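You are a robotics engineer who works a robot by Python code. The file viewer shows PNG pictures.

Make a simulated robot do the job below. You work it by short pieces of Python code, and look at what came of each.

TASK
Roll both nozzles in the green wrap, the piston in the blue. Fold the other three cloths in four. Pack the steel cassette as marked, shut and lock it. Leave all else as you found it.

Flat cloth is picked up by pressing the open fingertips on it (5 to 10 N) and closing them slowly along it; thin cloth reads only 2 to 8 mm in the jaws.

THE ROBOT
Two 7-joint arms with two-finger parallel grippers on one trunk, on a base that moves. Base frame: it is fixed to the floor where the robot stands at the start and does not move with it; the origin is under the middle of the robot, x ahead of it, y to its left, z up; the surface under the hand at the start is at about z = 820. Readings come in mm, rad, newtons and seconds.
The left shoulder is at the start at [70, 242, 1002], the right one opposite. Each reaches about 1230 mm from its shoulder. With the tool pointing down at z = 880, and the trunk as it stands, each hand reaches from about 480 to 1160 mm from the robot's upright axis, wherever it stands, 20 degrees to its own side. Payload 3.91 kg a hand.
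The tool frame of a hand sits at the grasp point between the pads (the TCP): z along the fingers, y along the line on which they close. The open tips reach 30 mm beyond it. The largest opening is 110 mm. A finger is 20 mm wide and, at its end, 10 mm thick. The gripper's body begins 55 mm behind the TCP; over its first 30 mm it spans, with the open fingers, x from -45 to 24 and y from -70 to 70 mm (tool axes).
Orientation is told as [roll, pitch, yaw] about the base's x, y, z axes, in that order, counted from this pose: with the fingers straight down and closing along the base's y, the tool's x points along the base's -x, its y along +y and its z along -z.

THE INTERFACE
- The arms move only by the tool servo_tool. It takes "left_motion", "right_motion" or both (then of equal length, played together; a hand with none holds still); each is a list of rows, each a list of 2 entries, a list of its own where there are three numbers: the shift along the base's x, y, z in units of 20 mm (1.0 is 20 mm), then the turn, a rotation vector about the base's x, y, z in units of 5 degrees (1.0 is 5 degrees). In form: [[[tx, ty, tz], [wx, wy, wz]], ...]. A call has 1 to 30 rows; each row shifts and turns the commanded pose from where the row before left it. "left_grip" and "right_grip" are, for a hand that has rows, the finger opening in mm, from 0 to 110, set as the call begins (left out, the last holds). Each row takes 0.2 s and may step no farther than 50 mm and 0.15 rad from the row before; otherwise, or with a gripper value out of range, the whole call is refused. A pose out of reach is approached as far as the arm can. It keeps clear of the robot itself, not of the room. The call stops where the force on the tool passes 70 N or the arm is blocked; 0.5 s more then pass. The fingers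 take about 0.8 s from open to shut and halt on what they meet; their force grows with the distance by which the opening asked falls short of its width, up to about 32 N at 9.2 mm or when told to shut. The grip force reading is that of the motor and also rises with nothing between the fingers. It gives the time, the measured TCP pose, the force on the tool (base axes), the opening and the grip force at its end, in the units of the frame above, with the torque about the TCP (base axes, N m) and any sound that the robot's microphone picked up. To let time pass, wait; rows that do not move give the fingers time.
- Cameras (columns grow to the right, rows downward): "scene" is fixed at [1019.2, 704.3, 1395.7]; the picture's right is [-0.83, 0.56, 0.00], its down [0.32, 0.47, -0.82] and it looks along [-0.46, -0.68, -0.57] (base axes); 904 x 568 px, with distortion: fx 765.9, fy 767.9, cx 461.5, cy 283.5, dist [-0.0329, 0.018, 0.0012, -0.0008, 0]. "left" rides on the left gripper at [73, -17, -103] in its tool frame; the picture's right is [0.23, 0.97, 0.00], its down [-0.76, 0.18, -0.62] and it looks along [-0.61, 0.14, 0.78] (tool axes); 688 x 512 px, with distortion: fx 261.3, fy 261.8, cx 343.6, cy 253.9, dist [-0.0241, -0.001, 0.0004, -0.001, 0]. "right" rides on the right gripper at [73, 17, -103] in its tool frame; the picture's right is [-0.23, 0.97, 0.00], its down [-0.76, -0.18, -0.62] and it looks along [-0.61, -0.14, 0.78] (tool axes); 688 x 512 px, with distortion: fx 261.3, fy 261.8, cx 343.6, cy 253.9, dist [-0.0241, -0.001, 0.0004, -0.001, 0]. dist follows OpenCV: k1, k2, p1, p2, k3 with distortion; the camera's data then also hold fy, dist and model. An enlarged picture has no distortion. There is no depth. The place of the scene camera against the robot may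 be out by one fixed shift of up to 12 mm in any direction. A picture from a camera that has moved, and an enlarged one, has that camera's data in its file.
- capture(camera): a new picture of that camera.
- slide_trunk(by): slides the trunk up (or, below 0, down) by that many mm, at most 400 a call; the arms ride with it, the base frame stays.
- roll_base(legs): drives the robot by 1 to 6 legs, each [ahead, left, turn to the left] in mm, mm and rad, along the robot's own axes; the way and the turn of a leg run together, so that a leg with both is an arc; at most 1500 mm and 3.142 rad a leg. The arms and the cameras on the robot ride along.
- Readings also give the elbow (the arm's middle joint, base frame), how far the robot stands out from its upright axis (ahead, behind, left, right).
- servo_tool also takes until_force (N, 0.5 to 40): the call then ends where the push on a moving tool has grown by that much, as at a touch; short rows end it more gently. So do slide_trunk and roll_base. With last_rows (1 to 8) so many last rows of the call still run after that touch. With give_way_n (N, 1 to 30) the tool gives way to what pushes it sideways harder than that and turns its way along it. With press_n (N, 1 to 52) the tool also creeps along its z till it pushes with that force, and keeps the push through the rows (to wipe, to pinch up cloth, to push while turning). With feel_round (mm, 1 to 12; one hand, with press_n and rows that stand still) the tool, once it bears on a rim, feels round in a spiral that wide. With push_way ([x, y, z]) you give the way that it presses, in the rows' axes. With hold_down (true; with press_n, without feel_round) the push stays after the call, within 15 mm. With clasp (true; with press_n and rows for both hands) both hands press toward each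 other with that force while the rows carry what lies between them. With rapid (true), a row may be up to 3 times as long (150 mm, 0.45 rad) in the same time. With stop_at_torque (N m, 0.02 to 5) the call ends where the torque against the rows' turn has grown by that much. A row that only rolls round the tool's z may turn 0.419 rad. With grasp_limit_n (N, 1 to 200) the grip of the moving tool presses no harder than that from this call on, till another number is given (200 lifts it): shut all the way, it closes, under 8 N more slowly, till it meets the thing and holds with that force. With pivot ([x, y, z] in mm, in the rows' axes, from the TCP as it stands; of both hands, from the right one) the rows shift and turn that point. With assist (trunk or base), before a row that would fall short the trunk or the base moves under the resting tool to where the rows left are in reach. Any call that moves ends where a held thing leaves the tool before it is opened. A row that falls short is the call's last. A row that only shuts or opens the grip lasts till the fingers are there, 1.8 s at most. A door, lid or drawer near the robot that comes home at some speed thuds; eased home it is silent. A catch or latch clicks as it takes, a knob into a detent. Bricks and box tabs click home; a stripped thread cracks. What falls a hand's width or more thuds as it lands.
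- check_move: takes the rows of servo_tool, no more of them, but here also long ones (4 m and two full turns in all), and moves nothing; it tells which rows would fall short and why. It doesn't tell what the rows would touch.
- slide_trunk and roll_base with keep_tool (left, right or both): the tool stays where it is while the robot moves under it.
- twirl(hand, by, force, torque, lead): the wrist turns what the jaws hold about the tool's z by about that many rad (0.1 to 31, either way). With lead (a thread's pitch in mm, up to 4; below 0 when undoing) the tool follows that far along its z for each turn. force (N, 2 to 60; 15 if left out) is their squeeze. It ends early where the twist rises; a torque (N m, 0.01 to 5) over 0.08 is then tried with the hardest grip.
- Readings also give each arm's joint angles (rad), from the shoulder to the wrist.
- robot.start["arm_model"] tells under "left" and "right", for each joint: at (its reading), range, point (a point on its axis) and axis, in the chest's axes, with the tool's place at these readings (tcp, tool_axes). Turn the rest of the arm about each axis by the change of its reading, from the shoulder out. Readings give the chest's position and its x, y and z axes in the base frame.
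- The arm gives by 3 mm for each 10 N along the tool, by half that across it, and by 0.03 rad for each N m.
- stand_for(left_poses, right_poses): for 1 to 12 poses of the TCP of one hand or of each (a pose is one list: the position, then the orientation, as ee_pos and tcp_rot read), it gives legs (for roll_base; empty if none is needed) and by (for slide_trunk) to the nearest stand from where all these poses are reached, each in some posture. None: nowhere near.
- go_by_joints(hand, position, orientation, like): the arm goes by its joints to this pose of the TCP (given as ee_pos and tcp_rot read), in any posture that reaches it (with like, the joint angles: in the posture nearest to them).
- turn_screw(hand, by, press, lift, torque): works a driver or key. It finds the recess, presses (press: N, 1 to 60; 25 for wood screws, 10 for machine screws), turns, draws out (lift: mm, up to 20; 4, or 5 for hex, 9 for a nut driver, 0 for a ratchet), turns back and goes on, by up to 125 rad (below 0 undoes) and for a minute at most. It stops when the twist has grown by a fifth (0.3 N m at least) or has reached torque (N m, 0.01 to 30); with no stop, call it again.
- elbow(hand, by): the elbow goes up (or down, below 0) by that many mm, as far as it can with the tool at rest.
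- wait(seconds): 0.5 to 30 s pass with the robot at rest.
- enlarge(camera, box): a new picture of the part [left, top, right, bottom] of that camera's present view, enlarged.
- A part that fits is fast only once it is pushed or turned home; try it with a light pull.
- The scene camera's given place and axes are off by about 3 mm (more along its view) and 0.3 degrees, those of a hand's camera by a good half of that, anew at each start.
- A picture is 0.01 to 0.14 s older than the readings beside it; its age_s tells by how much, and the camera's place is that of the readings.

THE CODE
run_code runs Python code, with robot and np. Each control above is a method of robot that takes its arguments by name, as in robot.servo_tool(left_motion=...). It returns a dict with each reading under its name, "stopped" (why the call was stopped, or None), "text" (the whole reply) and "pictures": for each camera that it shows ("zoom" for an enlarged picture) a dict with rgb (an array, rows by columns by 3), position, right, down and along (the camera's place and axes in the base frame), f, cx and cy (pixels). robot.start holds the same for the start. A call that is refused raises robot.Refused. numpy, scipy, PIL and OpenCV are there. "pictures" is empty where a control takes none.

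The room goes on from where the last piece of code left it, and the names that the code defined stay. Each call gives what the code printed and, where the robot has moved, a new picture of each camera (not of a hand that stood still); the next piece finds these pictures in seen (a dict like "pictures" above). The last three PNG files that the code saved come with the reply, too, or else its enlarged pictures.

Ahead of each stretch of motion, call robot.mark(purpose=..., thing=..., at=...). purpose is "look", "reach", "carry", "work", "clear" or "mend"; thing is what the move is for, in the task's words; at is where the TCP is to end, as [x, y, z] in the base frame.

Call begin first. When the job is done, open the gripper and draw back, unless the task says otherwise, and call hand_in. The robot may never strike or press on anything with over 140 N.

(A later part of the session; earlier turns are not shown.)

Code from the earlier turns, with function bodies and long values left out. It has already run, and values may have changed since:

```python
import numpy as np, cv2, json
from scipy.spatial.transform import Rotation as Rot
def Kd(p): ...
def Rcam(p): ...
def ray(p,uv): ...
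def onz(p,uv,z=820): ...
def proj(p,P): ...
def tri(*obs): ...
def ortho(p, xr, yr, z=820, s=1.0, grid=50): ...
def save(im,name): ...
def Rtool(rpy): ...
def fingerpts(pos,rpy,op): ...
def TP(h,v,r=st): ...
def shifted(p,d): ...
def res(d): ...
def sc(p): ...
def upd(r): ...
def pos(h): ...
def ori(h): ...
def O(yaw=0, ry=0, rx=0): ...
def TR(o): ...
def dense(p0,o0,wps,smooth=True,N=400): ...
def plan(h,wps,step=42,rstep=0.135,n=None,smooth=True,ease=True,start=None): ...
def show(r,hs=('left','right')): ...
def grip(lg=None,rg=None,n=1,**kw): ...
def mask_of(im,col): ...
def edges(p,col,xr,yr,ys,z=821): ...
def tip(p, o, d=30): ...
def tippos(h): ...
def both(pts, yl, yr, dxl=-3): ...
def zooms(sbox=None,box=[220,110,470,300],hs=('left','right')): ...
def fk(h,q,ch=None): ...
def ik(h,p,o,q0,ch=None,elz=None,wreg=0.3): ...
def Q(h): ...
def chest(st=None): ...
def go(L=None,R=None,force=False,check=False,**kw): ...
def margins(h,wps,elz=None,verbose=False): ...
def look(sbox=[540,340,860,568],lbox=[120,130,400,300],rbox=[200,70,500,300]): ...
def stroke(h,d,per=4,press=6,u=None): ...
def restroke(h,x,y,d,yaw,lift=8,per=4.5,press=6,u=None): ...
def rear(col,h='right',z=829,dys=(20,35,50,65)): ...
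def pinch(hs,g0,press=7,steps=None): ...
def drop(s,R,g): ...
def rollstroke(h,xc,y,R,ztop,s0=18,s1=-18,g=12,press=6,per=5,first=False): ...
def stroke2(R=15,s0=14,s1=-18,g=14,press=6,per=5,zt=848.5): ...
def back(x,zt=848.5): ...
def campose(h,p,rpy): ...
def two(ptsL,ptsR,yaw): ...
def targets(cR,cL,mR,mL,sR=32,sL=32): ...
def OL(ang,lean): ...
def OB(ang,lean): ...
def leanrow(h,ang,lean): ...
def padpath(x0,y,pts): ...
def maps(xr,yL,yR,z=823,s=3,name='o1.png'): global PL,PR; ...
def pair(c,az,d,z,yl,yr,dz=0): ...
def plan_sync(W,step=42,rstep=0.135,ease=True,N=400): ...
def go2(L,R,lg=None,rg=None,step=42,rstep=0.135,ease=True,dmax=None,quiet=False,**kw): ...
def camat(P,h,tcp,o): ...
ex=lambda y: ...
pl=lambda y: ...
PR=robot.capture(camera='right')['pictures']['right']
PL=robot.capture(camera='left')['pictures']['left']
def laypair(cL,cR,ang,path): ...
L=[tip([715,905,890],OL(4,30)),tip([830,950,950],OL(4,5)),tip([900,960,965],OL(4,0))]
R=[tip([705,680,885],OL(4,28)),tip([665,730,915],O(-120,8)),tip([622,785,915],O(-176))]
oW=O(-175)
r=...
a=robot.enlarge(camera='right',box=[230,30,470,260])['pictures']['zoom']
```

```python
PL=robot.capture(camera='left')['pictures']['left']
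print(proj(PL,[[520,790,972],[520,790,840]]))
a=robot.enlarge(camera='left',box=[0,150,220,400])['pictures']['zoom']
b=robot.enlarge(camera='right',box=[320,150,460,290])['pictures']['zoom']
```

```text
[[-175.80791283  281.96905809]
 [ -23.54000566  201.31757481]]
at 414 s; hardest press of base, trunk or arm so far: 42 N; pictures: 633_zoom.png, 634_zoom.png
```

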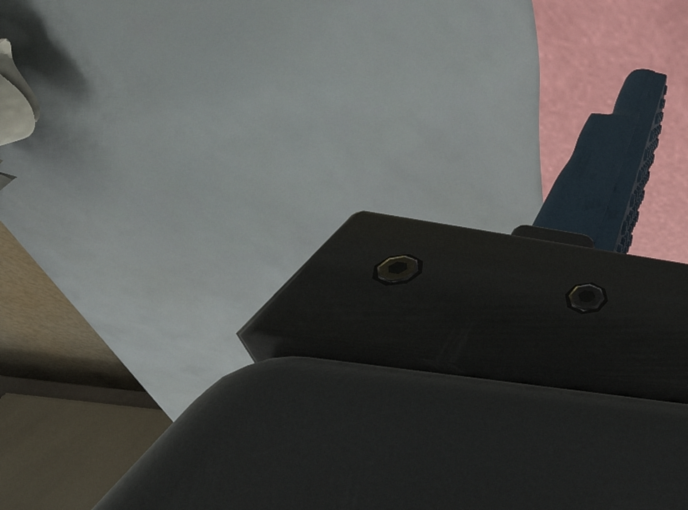

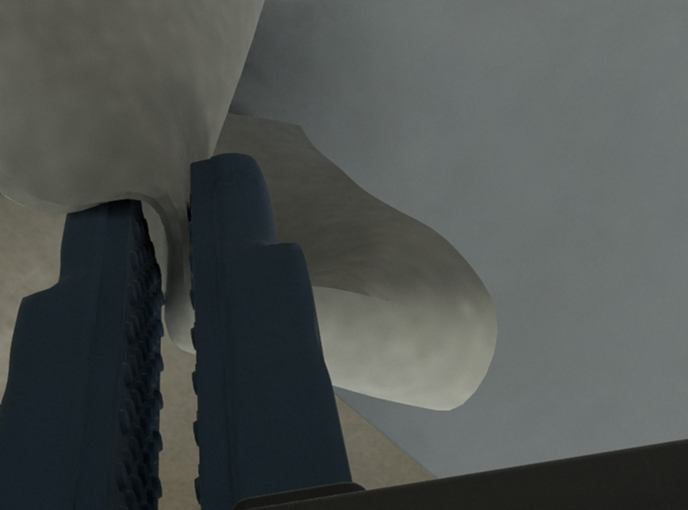

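```python
pathN=[tip([362,790,968],O(-112,20)),tip([360,790,900],O(-108,28)),tip([437,790,856],O(-104,38)),tip([530,790,838],O(-100,45)),tip([625,790,834],O(-100,45))]
go(R=pathN,check=True)
robot.mark(purpose='work',thing='white cloth',at=pathN[-1][0].round().tolist())
r=go(R=pathN,step=32)
a=robot.enlarge(camera='right',box=[130,0,470,300])['pictures']['zoom'];save(a['rgb'],'o2.png')
PL=robot.capture(camera='left')['pictures']['left'];save(PL['rgb'],'o1.png')
```

```text
CHECK every row is in reach {'right': ((0.13, 4), 0.0, 1122)}
t 417.5 stopped: None {}
  right [646.0, 789.9, 854.7] [-44.5  -7.  -97.2] F [-0.3, -0.6, 0.1] op 7.6 gf 29.5 q [1.85, 0.651, -1.974, 1.66, -0.742, 1.791, -0.449]
at 418 s; hardest press of base, trunk or arm so far: 42 N; pictures: scene, right, o2.png, o1.png
```

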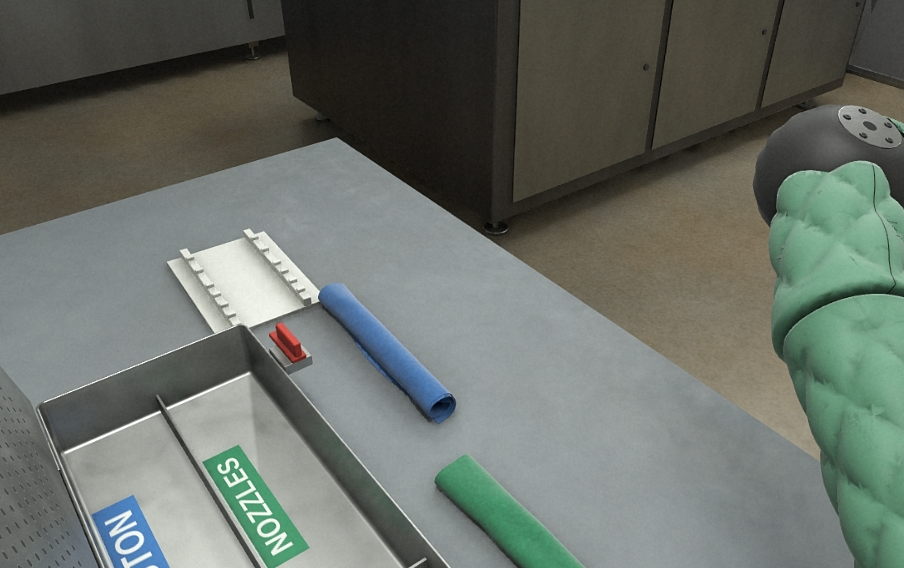

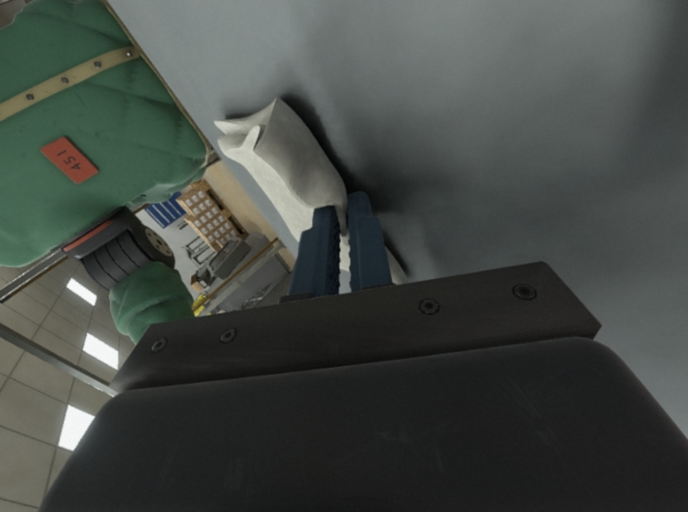

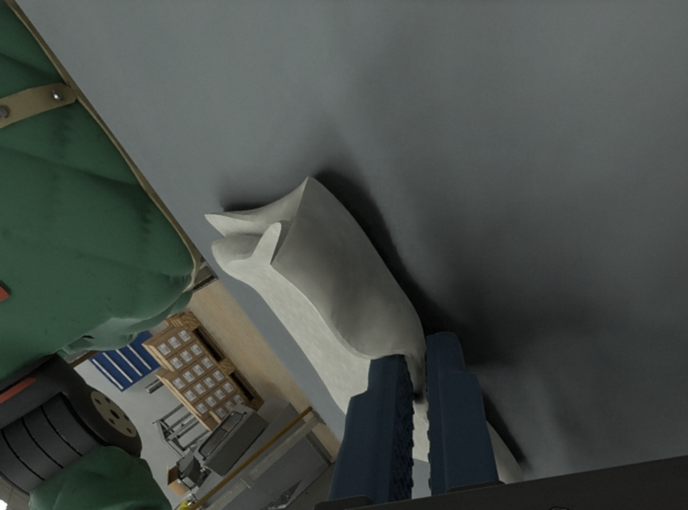

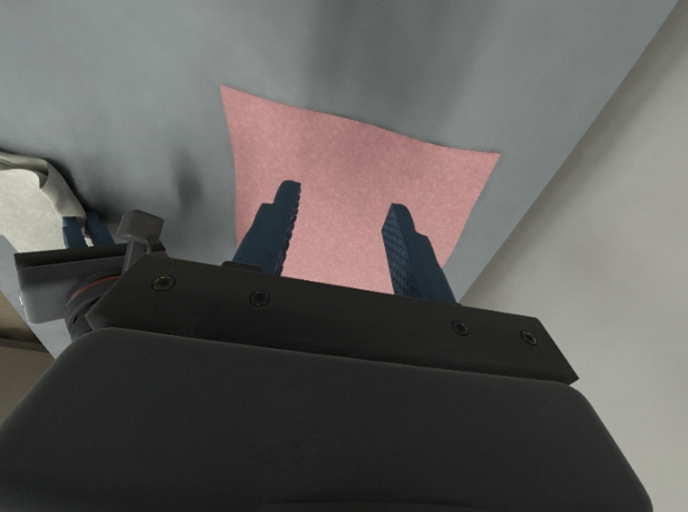

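```python
a=robot.enlarge(camera='left',box=[0,130,140,280])['pictures']['zoom']
b=robot.enlarge(camera='right',box=[200,80,380,260])['pictures']['zoom']
```

```text
at 418 s; hardest press of base, trunk or arm so far: 42 N; pictures: 641_zoom.png, 642_zoom.png
```

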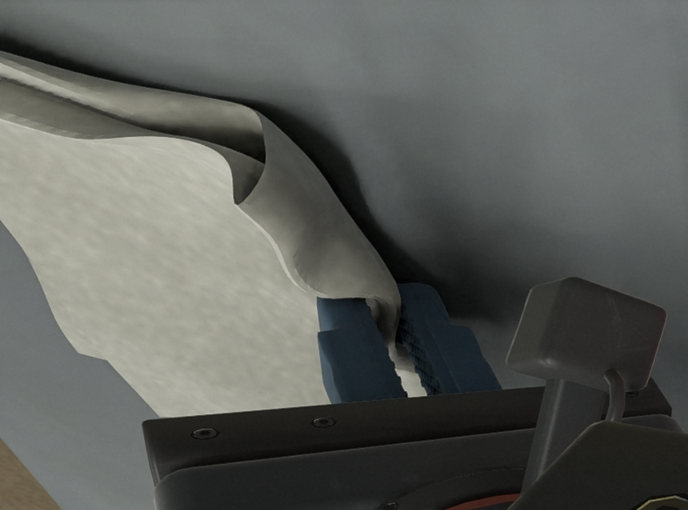

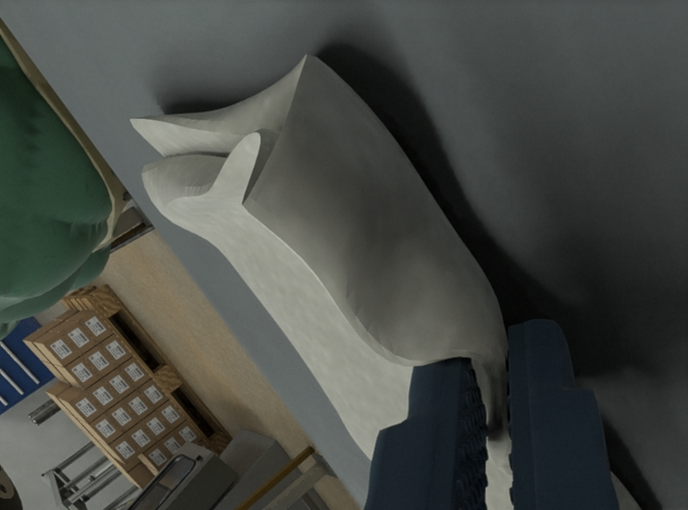

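```python
robot.mark(purpose='clear',thing='white cloth',at=[590,790,950])
go(R=[tip([629,790,839],O(-100,45)),tip([654,790,853],O(-100,42))],rg=22,step=8,quiet=True)
r=go(R=[tip([650,790,885],O(-95,25)),tip([600,795,925],O(-90))],rg=50)
PR=robot.capture(camera='right')['pictures']['right']
save(ortho(PR,(440,700),(660,920),z=826,s=3,grid=20),'o1.png')
a=robot.enlarge(camera='right',box=[150,0,480,250])['pictures']['zoom'];save(a['rgb'],'o2.png')
a=robot.enlarge(camera='left',box=[0,130,140,280])['pictures']['zoom'];save(a['rgb'],'o3.png')
```

```text
t 421.0 stopped: None {}
  right [600.5, 794.9, 955.2] [  0.2   0.1 -89.9] F [-0.2, -0.5, -0.2] op 50.5 gf 0.0 q [2.098, 0.81, -1.899, 2.065, -1.237, 1.459, -0.377]
at 421 s; hardest press of base, trunk or arm so far: 42 N; pictures: scene, right, o1.png, o2.png, o3.png
```

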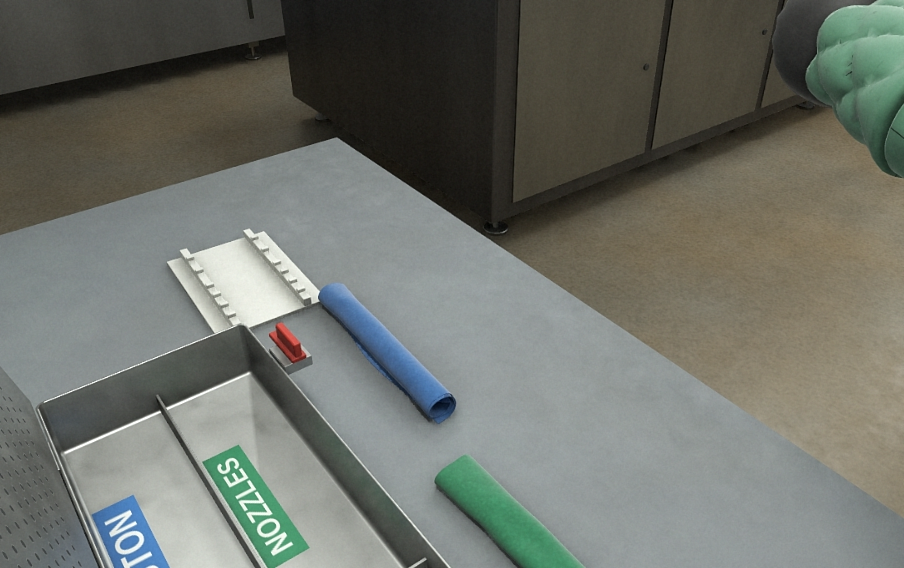

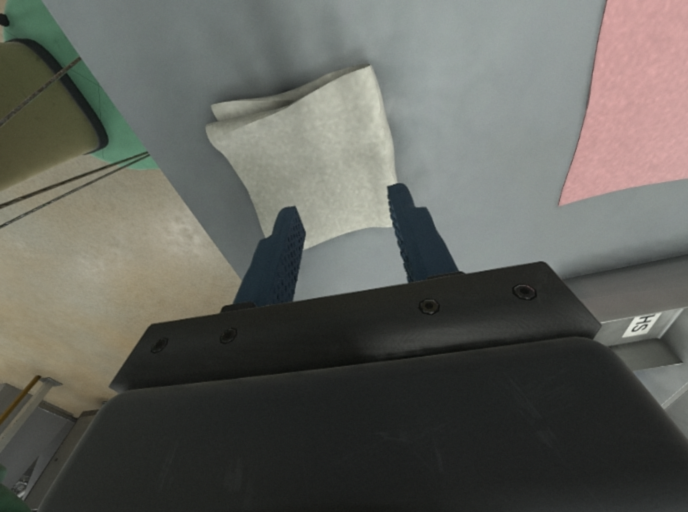

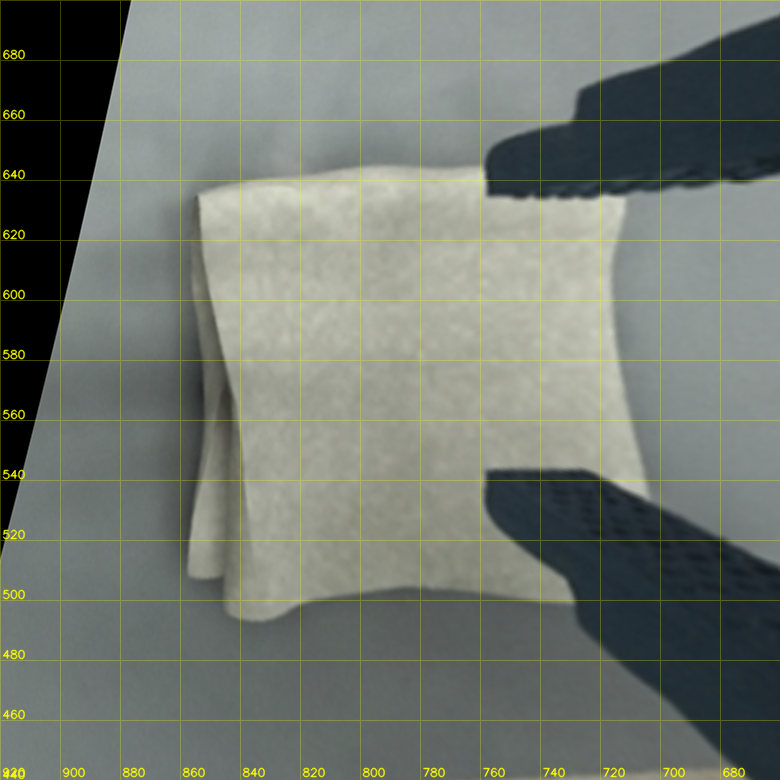

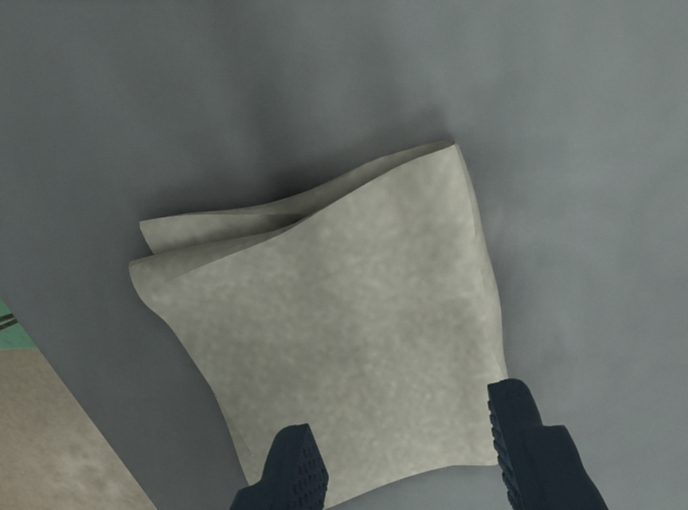

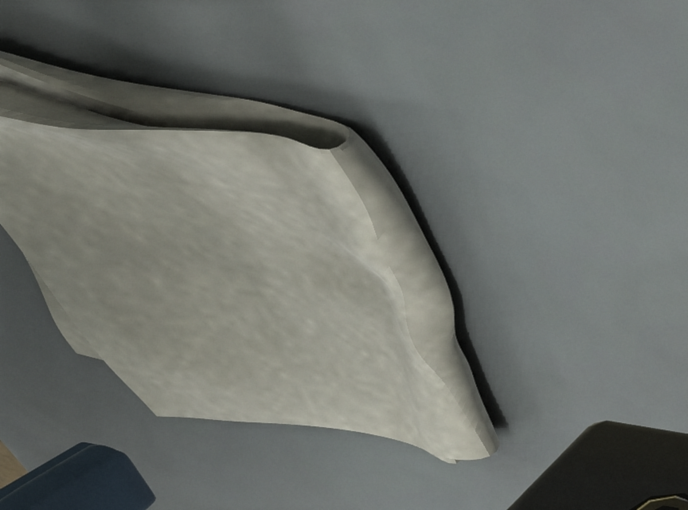

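```python
oP=O(-84.8)
robot.mark(purpose='reach',thing='pink cloth',at=[945,731,852])
r=go2([([910,958,975],oP),([925,956,925],oP)],[([800,755,965],oP),([945,731,925],oP)],lg=50,rg=50)
maps((750,1130),(840,1040),(640,840),z=821.6,s=2)
```

```text
t 424.1 stopped: None {}
  left [925.2, 956.5, 924.5] [  0.1  -0.2 -85.1] F [0.0, 0.1, 0.0] op 50.3 gf 0.0 q [1.784, 0.22, -1.723, 1.031, 1.794, -1.574, -0.703]
  right [945.4, 731.8, 924.2] [  0.1  -0.2 -84.8] F [-0.6, 0.0, 0.2] op 50.5 gf 0.0 q [1.876, 0.494, -1.909, 1.107, -1.258, 1.515, -1.084]
at 424 s; hardest press of base, trunk or arm so far: 42 N; pictures: scene, right, left, o1.png
```

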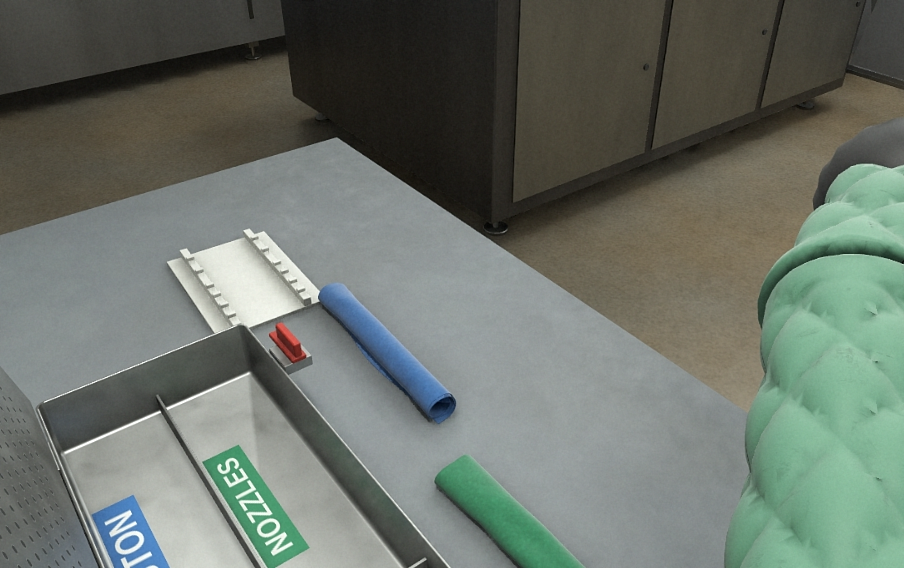

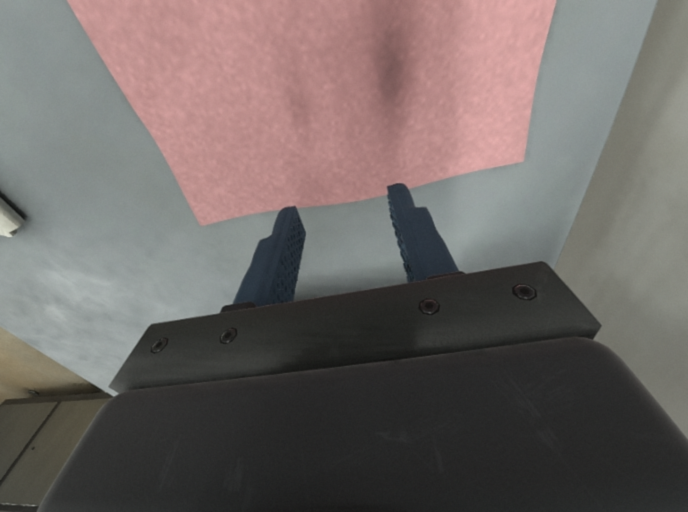

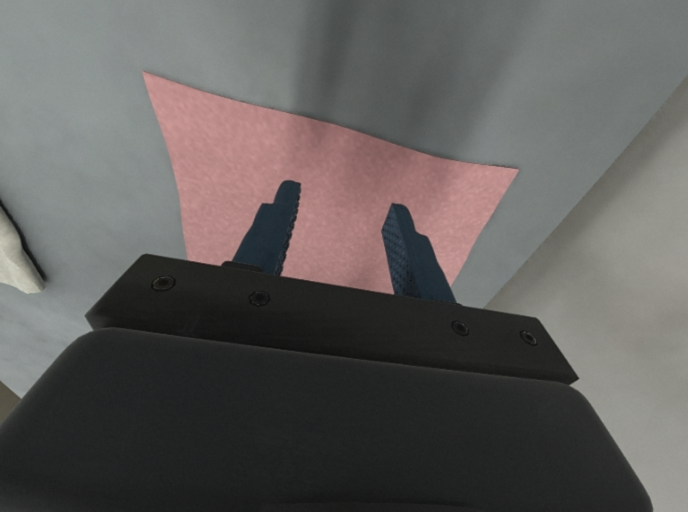

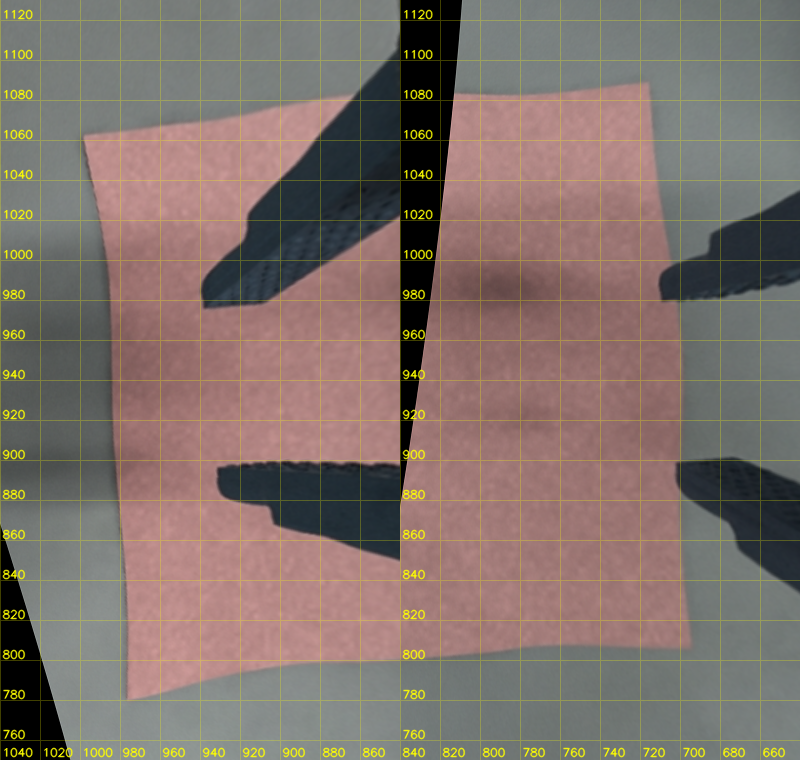

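```python
go2([([925,956,854.5],oP)],[([946.5,728,854.5],oP)],quiet=True)
robot.mark(purpose='work',thing='pink cloth',at=[945,958,985])
r=pinch(('left','right'),50,press=9,steps=[42,34,26,18,10])
if min(r['left_opening'],r['right_opening'])>1.2:
    L,R=laypair((925,956),(946.5,728),5.2,[(0,870,0),(8,940,-4),(25,958,-14)])
    r=go2(L,R,dmax=232,step=34)
a=robot.enlarge(camera='left',box=[280,90,410,220])['pictures']['zoom']
```

```text
t 426.7 stopped: None {}
  left [925.3, 956.6, 852.5] [  0.2   0.  -84.6] F [-0.6, 0.8, 10.7] op 50.1 gf 0.1 q [1.719, 0.222, -1.758, 1.047, 1.765, -1.501, -0.688]
  right [946.4, 727.9, 851.3] [  0.   -0.1 -84.8] F [-0.7, -0.5, 10.6] op 50.4 gf 0.1 q [1.799, 0.501, -1.922, 1.117, -1.292, 1.442, -1.082]
t 435.4 stopped: None {}
  left [925.8, 956.4, 852.4] [  0.2   0.3 -84.5] F [1.0, -0.9, 9.1] op 2.9 gf 3.7 q [1.719, 0.22, -1.758, 1.045, 1.759, -1.504, -0.686]
  right [946.7, 728.5, 851.5] [  0.2   0.  -84.7] F [-0.5, 2.0, 9.3] op 4.1 gf 11.9 q [1.801, 0.503, -1.92, 1.121, -1.295, 1.438, -1.08]
t 437.8 stopped: None {}
  left [941.1, 957.1, 984.1] [ 14.   0. -85.] F [-0.4, 0.0, -0.3] op 2.2 gf 32.3 q [1.861, 0.248, -1.738, 1.112, 1.662, -1.454, -0.646]
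  right [962.8, 728.0, 983.7] [ 13.8   0.2 -84.7] F [-0.3, 0.4, 0.1] op 2.7 gf 6.9 q [1.927, 0.543, -1.869, 1.18, -1.375, 1.368, -1.04]
at 438 s; hardest press of base, trunk or arm so far: 42 N; pictures: scene, right, left, 667_zoom.png
```

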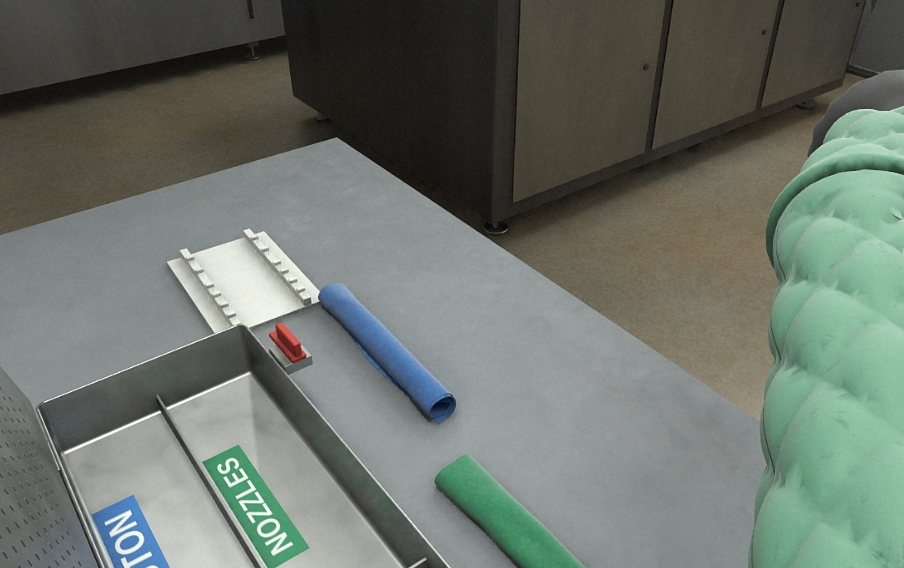

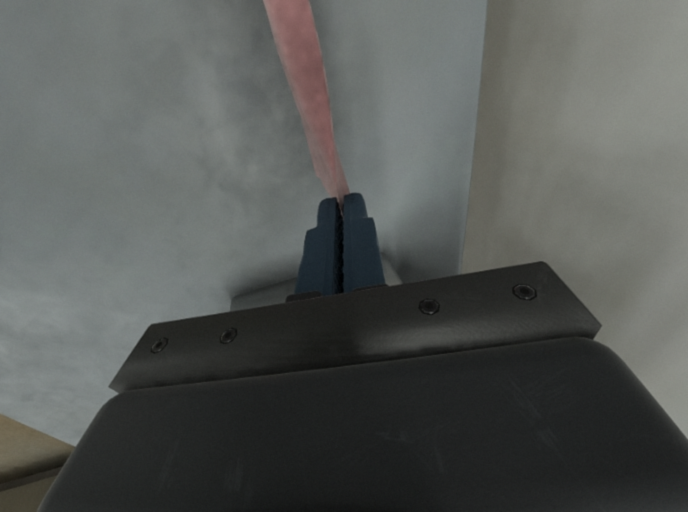

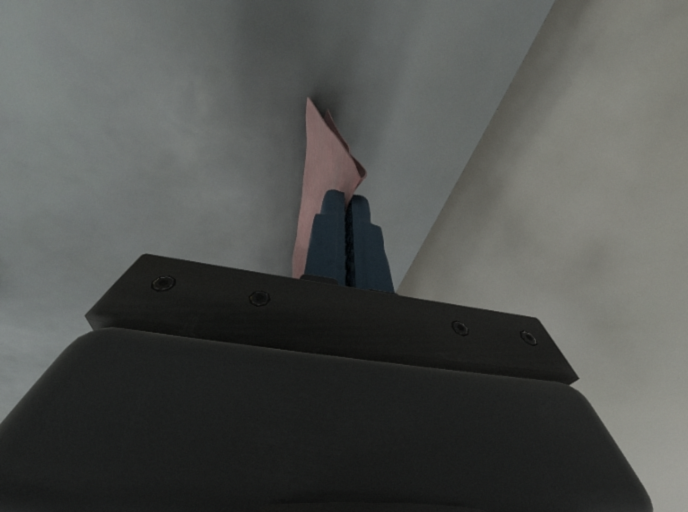

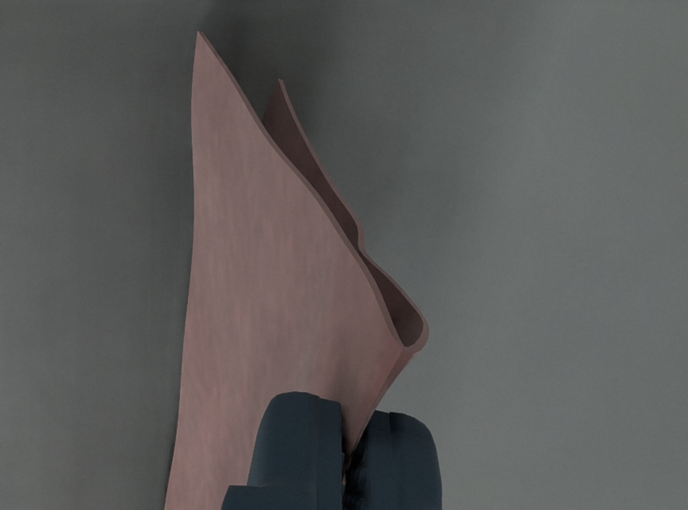

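```python
cL,cR=(925,956),(946.5,728)
L,R=laypair(cL,cR,5.2,[(18,937,-20),(-9,917,-27),(-54,881,-36),(-99,847,-43),(-132,832,-45)])
robot.mark(purpose='work',thing='pink cloth',at=L[-1][0].round().tolist())
r=go2(L,R,dmax=232,step=30,quiet=True)
maps((740,1000),(820,1020),(660,860),z=823,s=2.5,name='o2.png')
L,R=laypair(cL,cR,5.2,[(-135,837,-45),(-156,855,-42)])
robot.mark(purpose='clear',thing='pink cloth',at=L[-1][0].round().tolist())
go2(L,R,lg=16,rg=16,step=8,quiet=True)
L=[tip([755,950,890],OL(5,-30)),tip([680,1010,950],OL(5,-10)),tip([590,1075,965],O(-90))]
R=[tip([785,720,888],OL(5,-28)),tip([820,770,915],O(-120,-8)),tip([855,832,915],O(-175))]
robot.mark(purpose='reach',thing='pink cloth',at=R[-1][0].round().tolist())
r=go2(L,R,lg=54,rg=54)
PL=robot.capture(camera='left')['pictures']['left'];PR=robot.capture(camera='right')['pictures']['right']
save(np.hstack([ortho(PL,(420,680),(960,1200),z=826,s=2.2,grid=20),ortho(PR,(740,1000),(660,1020),z=823,s=2.2,grid=20)]),'o1.png')
```

```text
t 447.2 stopped: None {}
  left [590.2, 1075.3, 995.3] [ -0.1   0.1 -89.7] F [0.4, 0.1, -0.3] op 54.2 gf 0.1 q [2.011, 0.74, -1.714, 2.03, 1.92, -1.569, -0.316]
  right [855.8, 832.1, 945.3] [   0.2    0.3 -174.9] F [-0.2, -0.4, 0.0] op 53.6 gf 0.1 q [1.991, 0.485, -1.986, 1.384, -1.178, 1.436, 0.726]
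at 447 s; hardest press of base, trunk or arm so far: 42 N; pictures: scene, right, left, o2.png, o1.png
```

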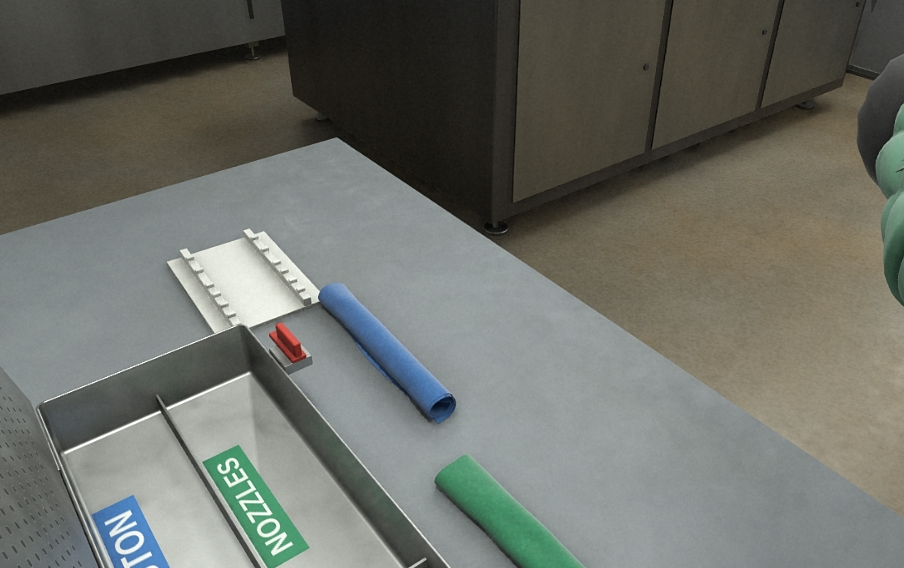

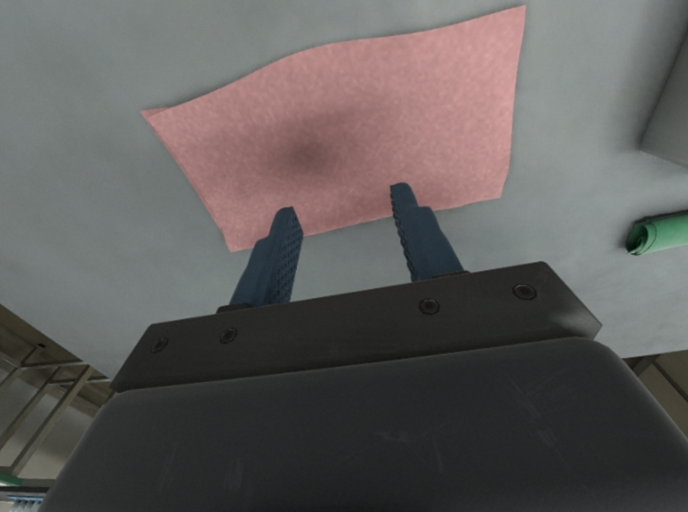

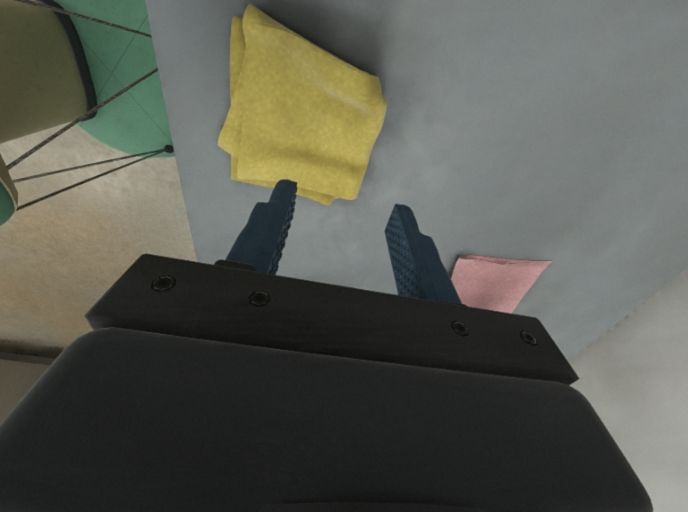

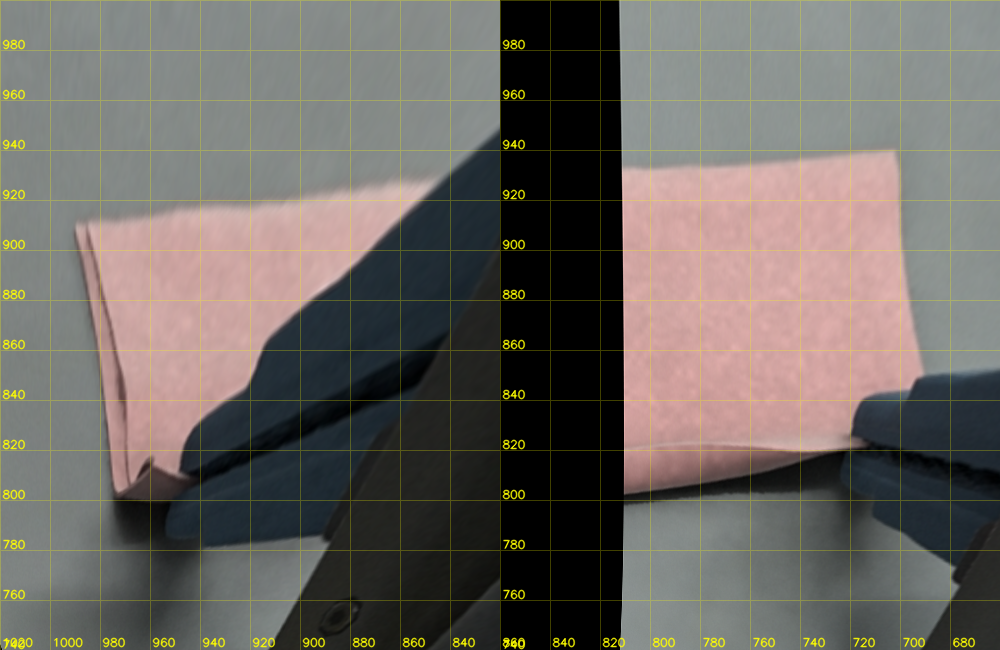

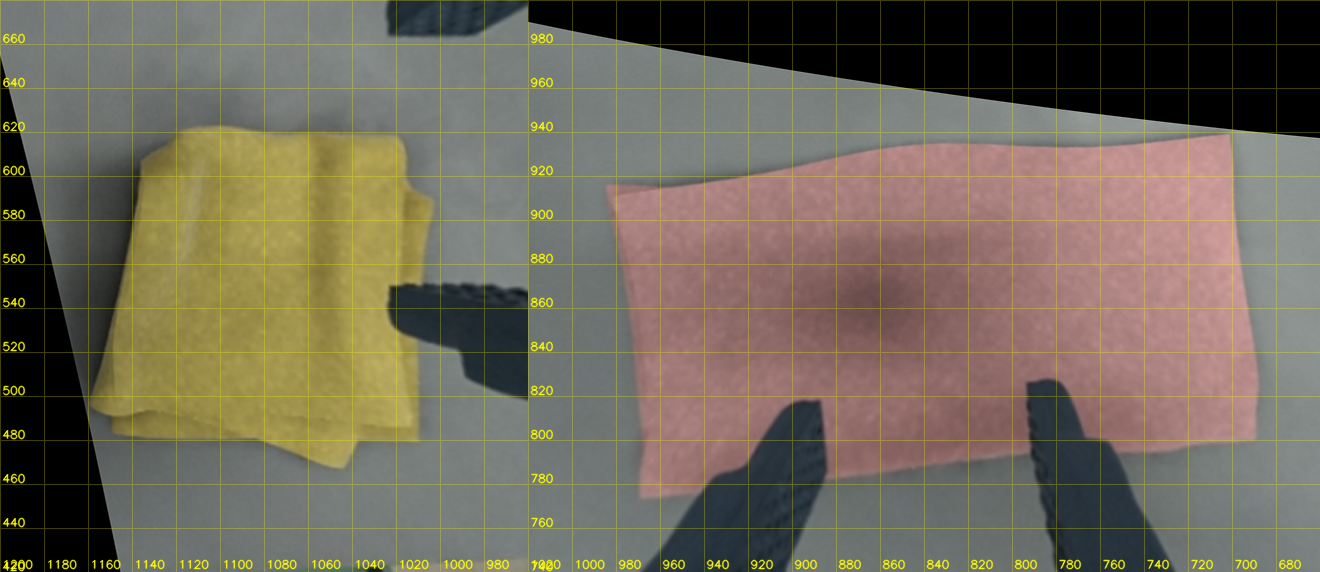

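```python
PS=sc(robot.capture(camera='scene')['pictures']['scene'])
for uv in [(38,407),(20,385),(2,366)]:
    o_,v_=ray(PS,uv);n=np.array([-np.sin(np.radians(2.5)),np.cos(np.radians(2.5)),0]);t=(np.array([1060,50,887])-o_)@n/(v_@n);print('lid edge',(o_+t*v_).round(1))
oP=O(-174.8)
robot.mark(purpose='reach',thing='pink cloth',at=[857,835,853])
go(R=[([857,835,855.5],oP)],rg=54,quiet=True)
robot.mark(purpose='work',thing='pink cloth',at=[925,680,1010])
r=pinch(('right',),54,press=9,steps=[45,36,27,18,11])
a=robot.enlarge(camera='right',box=[100,0,600,330])['pictures']['zoom'];save(a['rgb'],'o1.png')
if r['right_opening']>2:
    r=go(R=[([857,835,930],oP),([875,800,998],oP),([925,680,1010],O(-177))],step=32)
a=robot.enlarge(camera='right',box=[230,30,470,260])['pictures']['zoom'];save(a['rgb'],'o2.png')
```

```text
lid edge [1061.6   50.1  884.6]
lid edge [1067.8   50.3  915.5]
lid edge [1074.6   50.6  941.7]
t 449.3 stopped: None {}
  right [856.6, 834.8, 851.8] [ 0.000e+00  1.000e-01 -1.749e+02] F [0.4, -1.3, 9.9] op 53.6 gf 0.3 q [1.909, 0.48, -2.028, 1.407, -1.227, 1.333, 0.745]
t 453.5 stopped: None {}
  right [857.0, 835.4, 852.2] [-1.000e-01 -1.000e-01 -1.748e+02] F [0.8, -1.0, 10.5] op 7.6 gf 29.6 q [1.906, 0.48, -2.026, 1.403, -1.225, 1.337, 0.742]
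t 456.6 stopped: None {}
  right [925.0, 678.6, 1005.1] [ 0.00e+00  1.00e-01 -1.77e+02] F [0.0, -0.2, -0.2] op 3.2 gf 31.7 q [2.004, 0.548, -1.993, 1.126, -1.169, 1.56, 0.463]
at 457 s; hardest press of base, trunk or arm so far: 42 N; pictures: scene, right, o1.png, o2.png
```

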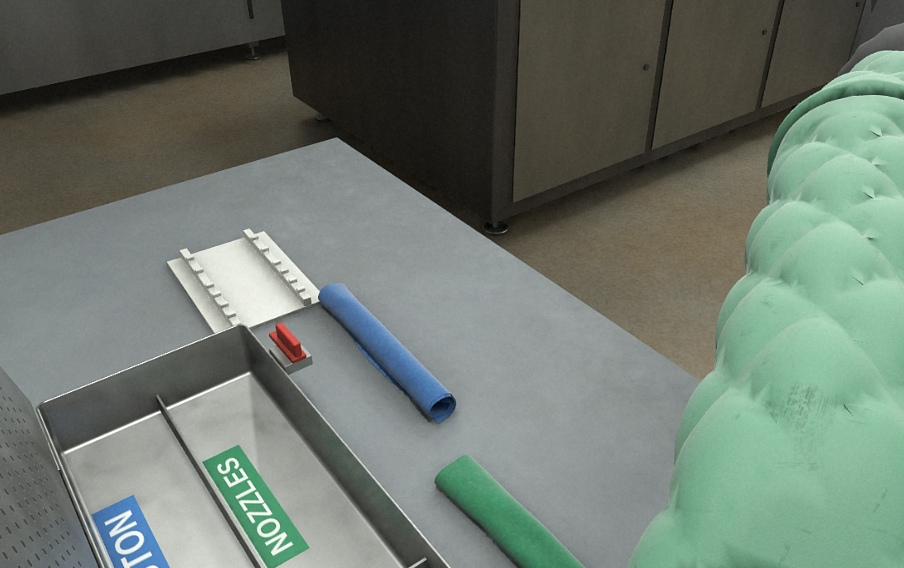

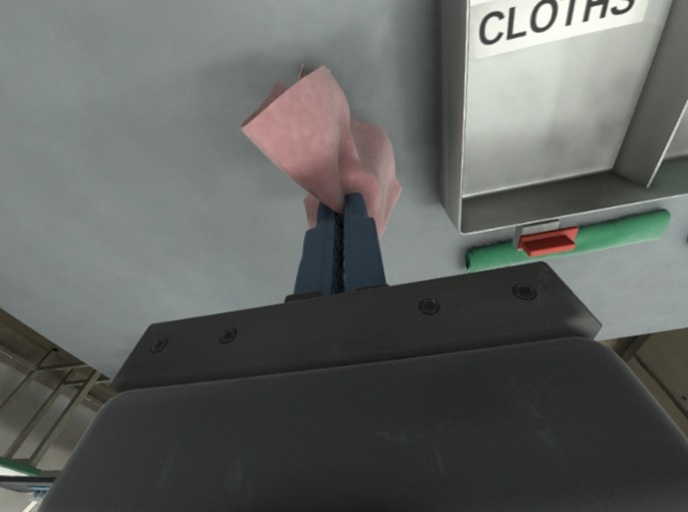

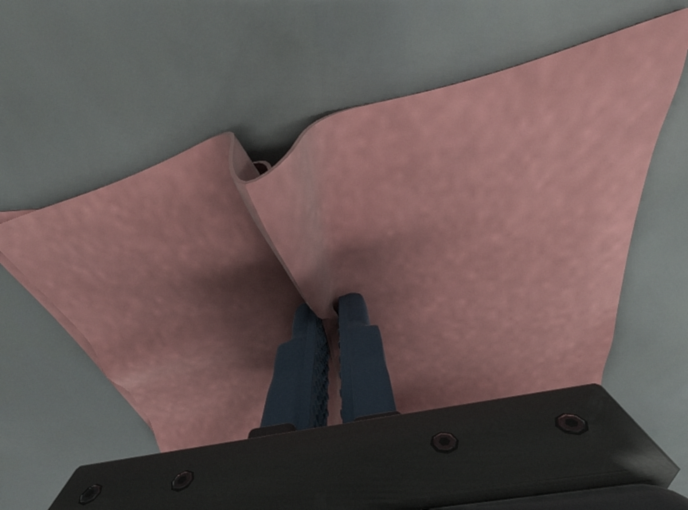

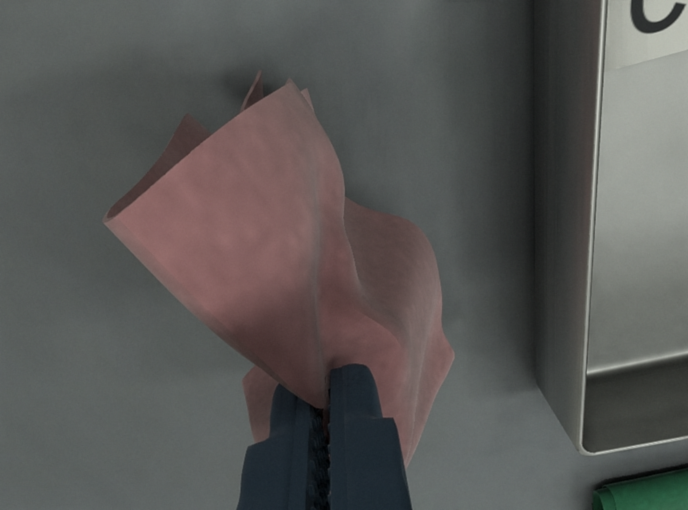

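```python
PR=robot.capture(camera='right')['pictures']['right']
save(np.hstack([ortho(PR,(780,1060),(360,640),z=887,s=2.4,grid=20),ortho(PR,(780,1060),(360,640),z=823,s=2.4,grid=20)]),'o1.png')
a=robot.enlarge(camera='right',box=[235,50,365,180])['pictures']['zoom'];save(a['rgb'],'o2.png')
ZL1=robot.enlarge(camera='right',box=[490,150,688,290])['pictures']['zoom'];save(ZL1['rgb'],'o3.png')
PL=robot.capture(camera='left')['pictures']['left'];print(proj(PL,[[925,680,975],[925,680,830]]))
```

```text
[[482.22920407 457.83208662]
 [454.8577186  374.42819171]]
at 459 s; hardest press of base, trunk or arm so far: 42 N; pictures: o1.png, o2.png, o3.png
```

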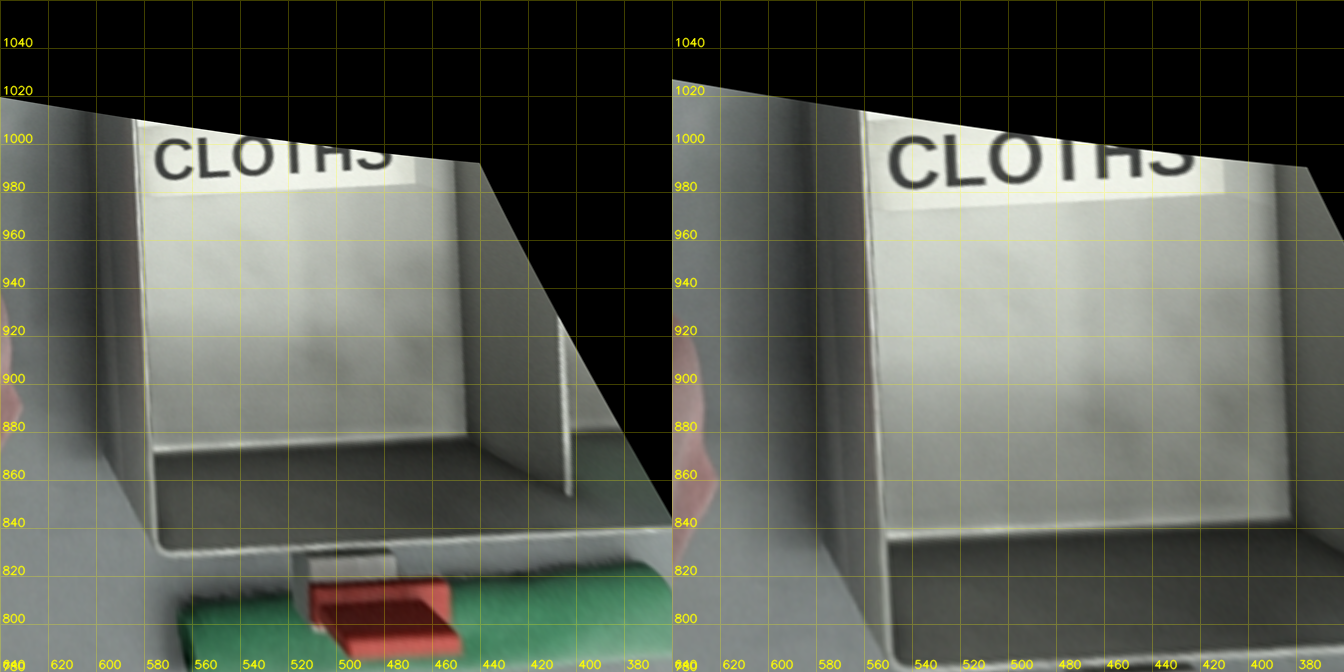

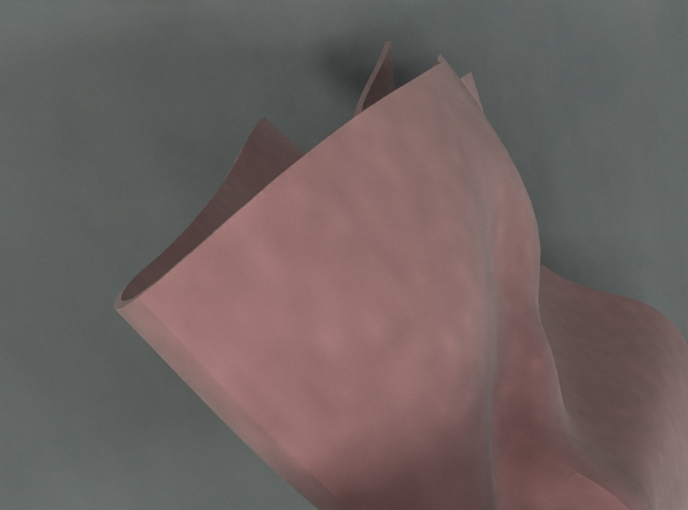

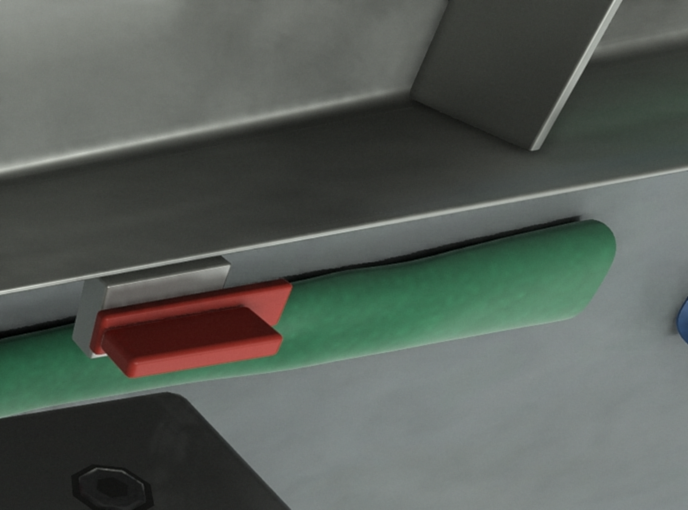

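```python
def OB(lean,yaw=-177): return Rot.from_euler('z',3,degrees=True)*O(yaw-3,0,lean)
pathB=[tip([930,595,970],OB(6)),tip([933,540,938],OB(12)),tip([936,482,872],OB(17)),tip([938,436,836],OB(18))]
go(R=pathB,check=True)
robot.mark(purpose='carry',thing='pink cloth',at=pathB[-1][0].round().tolist())
r=go(R=pathB,step=26)
a=robot.enlarge(camera='right',box=[100,0,560,320])['pictures']['zoom'];save(a['rgb'],'o2.png')
```

```text
CHECK every row is in reach {'right': ((0.22, 3), 0.0, 1123)}
t 461.7 stopped: None {}
  right [938.1, 426.1, 865.1] [ -18.    -0.2 -177.1] F [-1.1, 0.4, 2.6] op 3.2 gf 31.8 q [1.77, 0.761, -1.911, 0.85, -1.018, 1.506, 0.003]
at 462 s; hardest press of base, trunk or arm so far: 42 N; pictures: scene, right, o2.png
```

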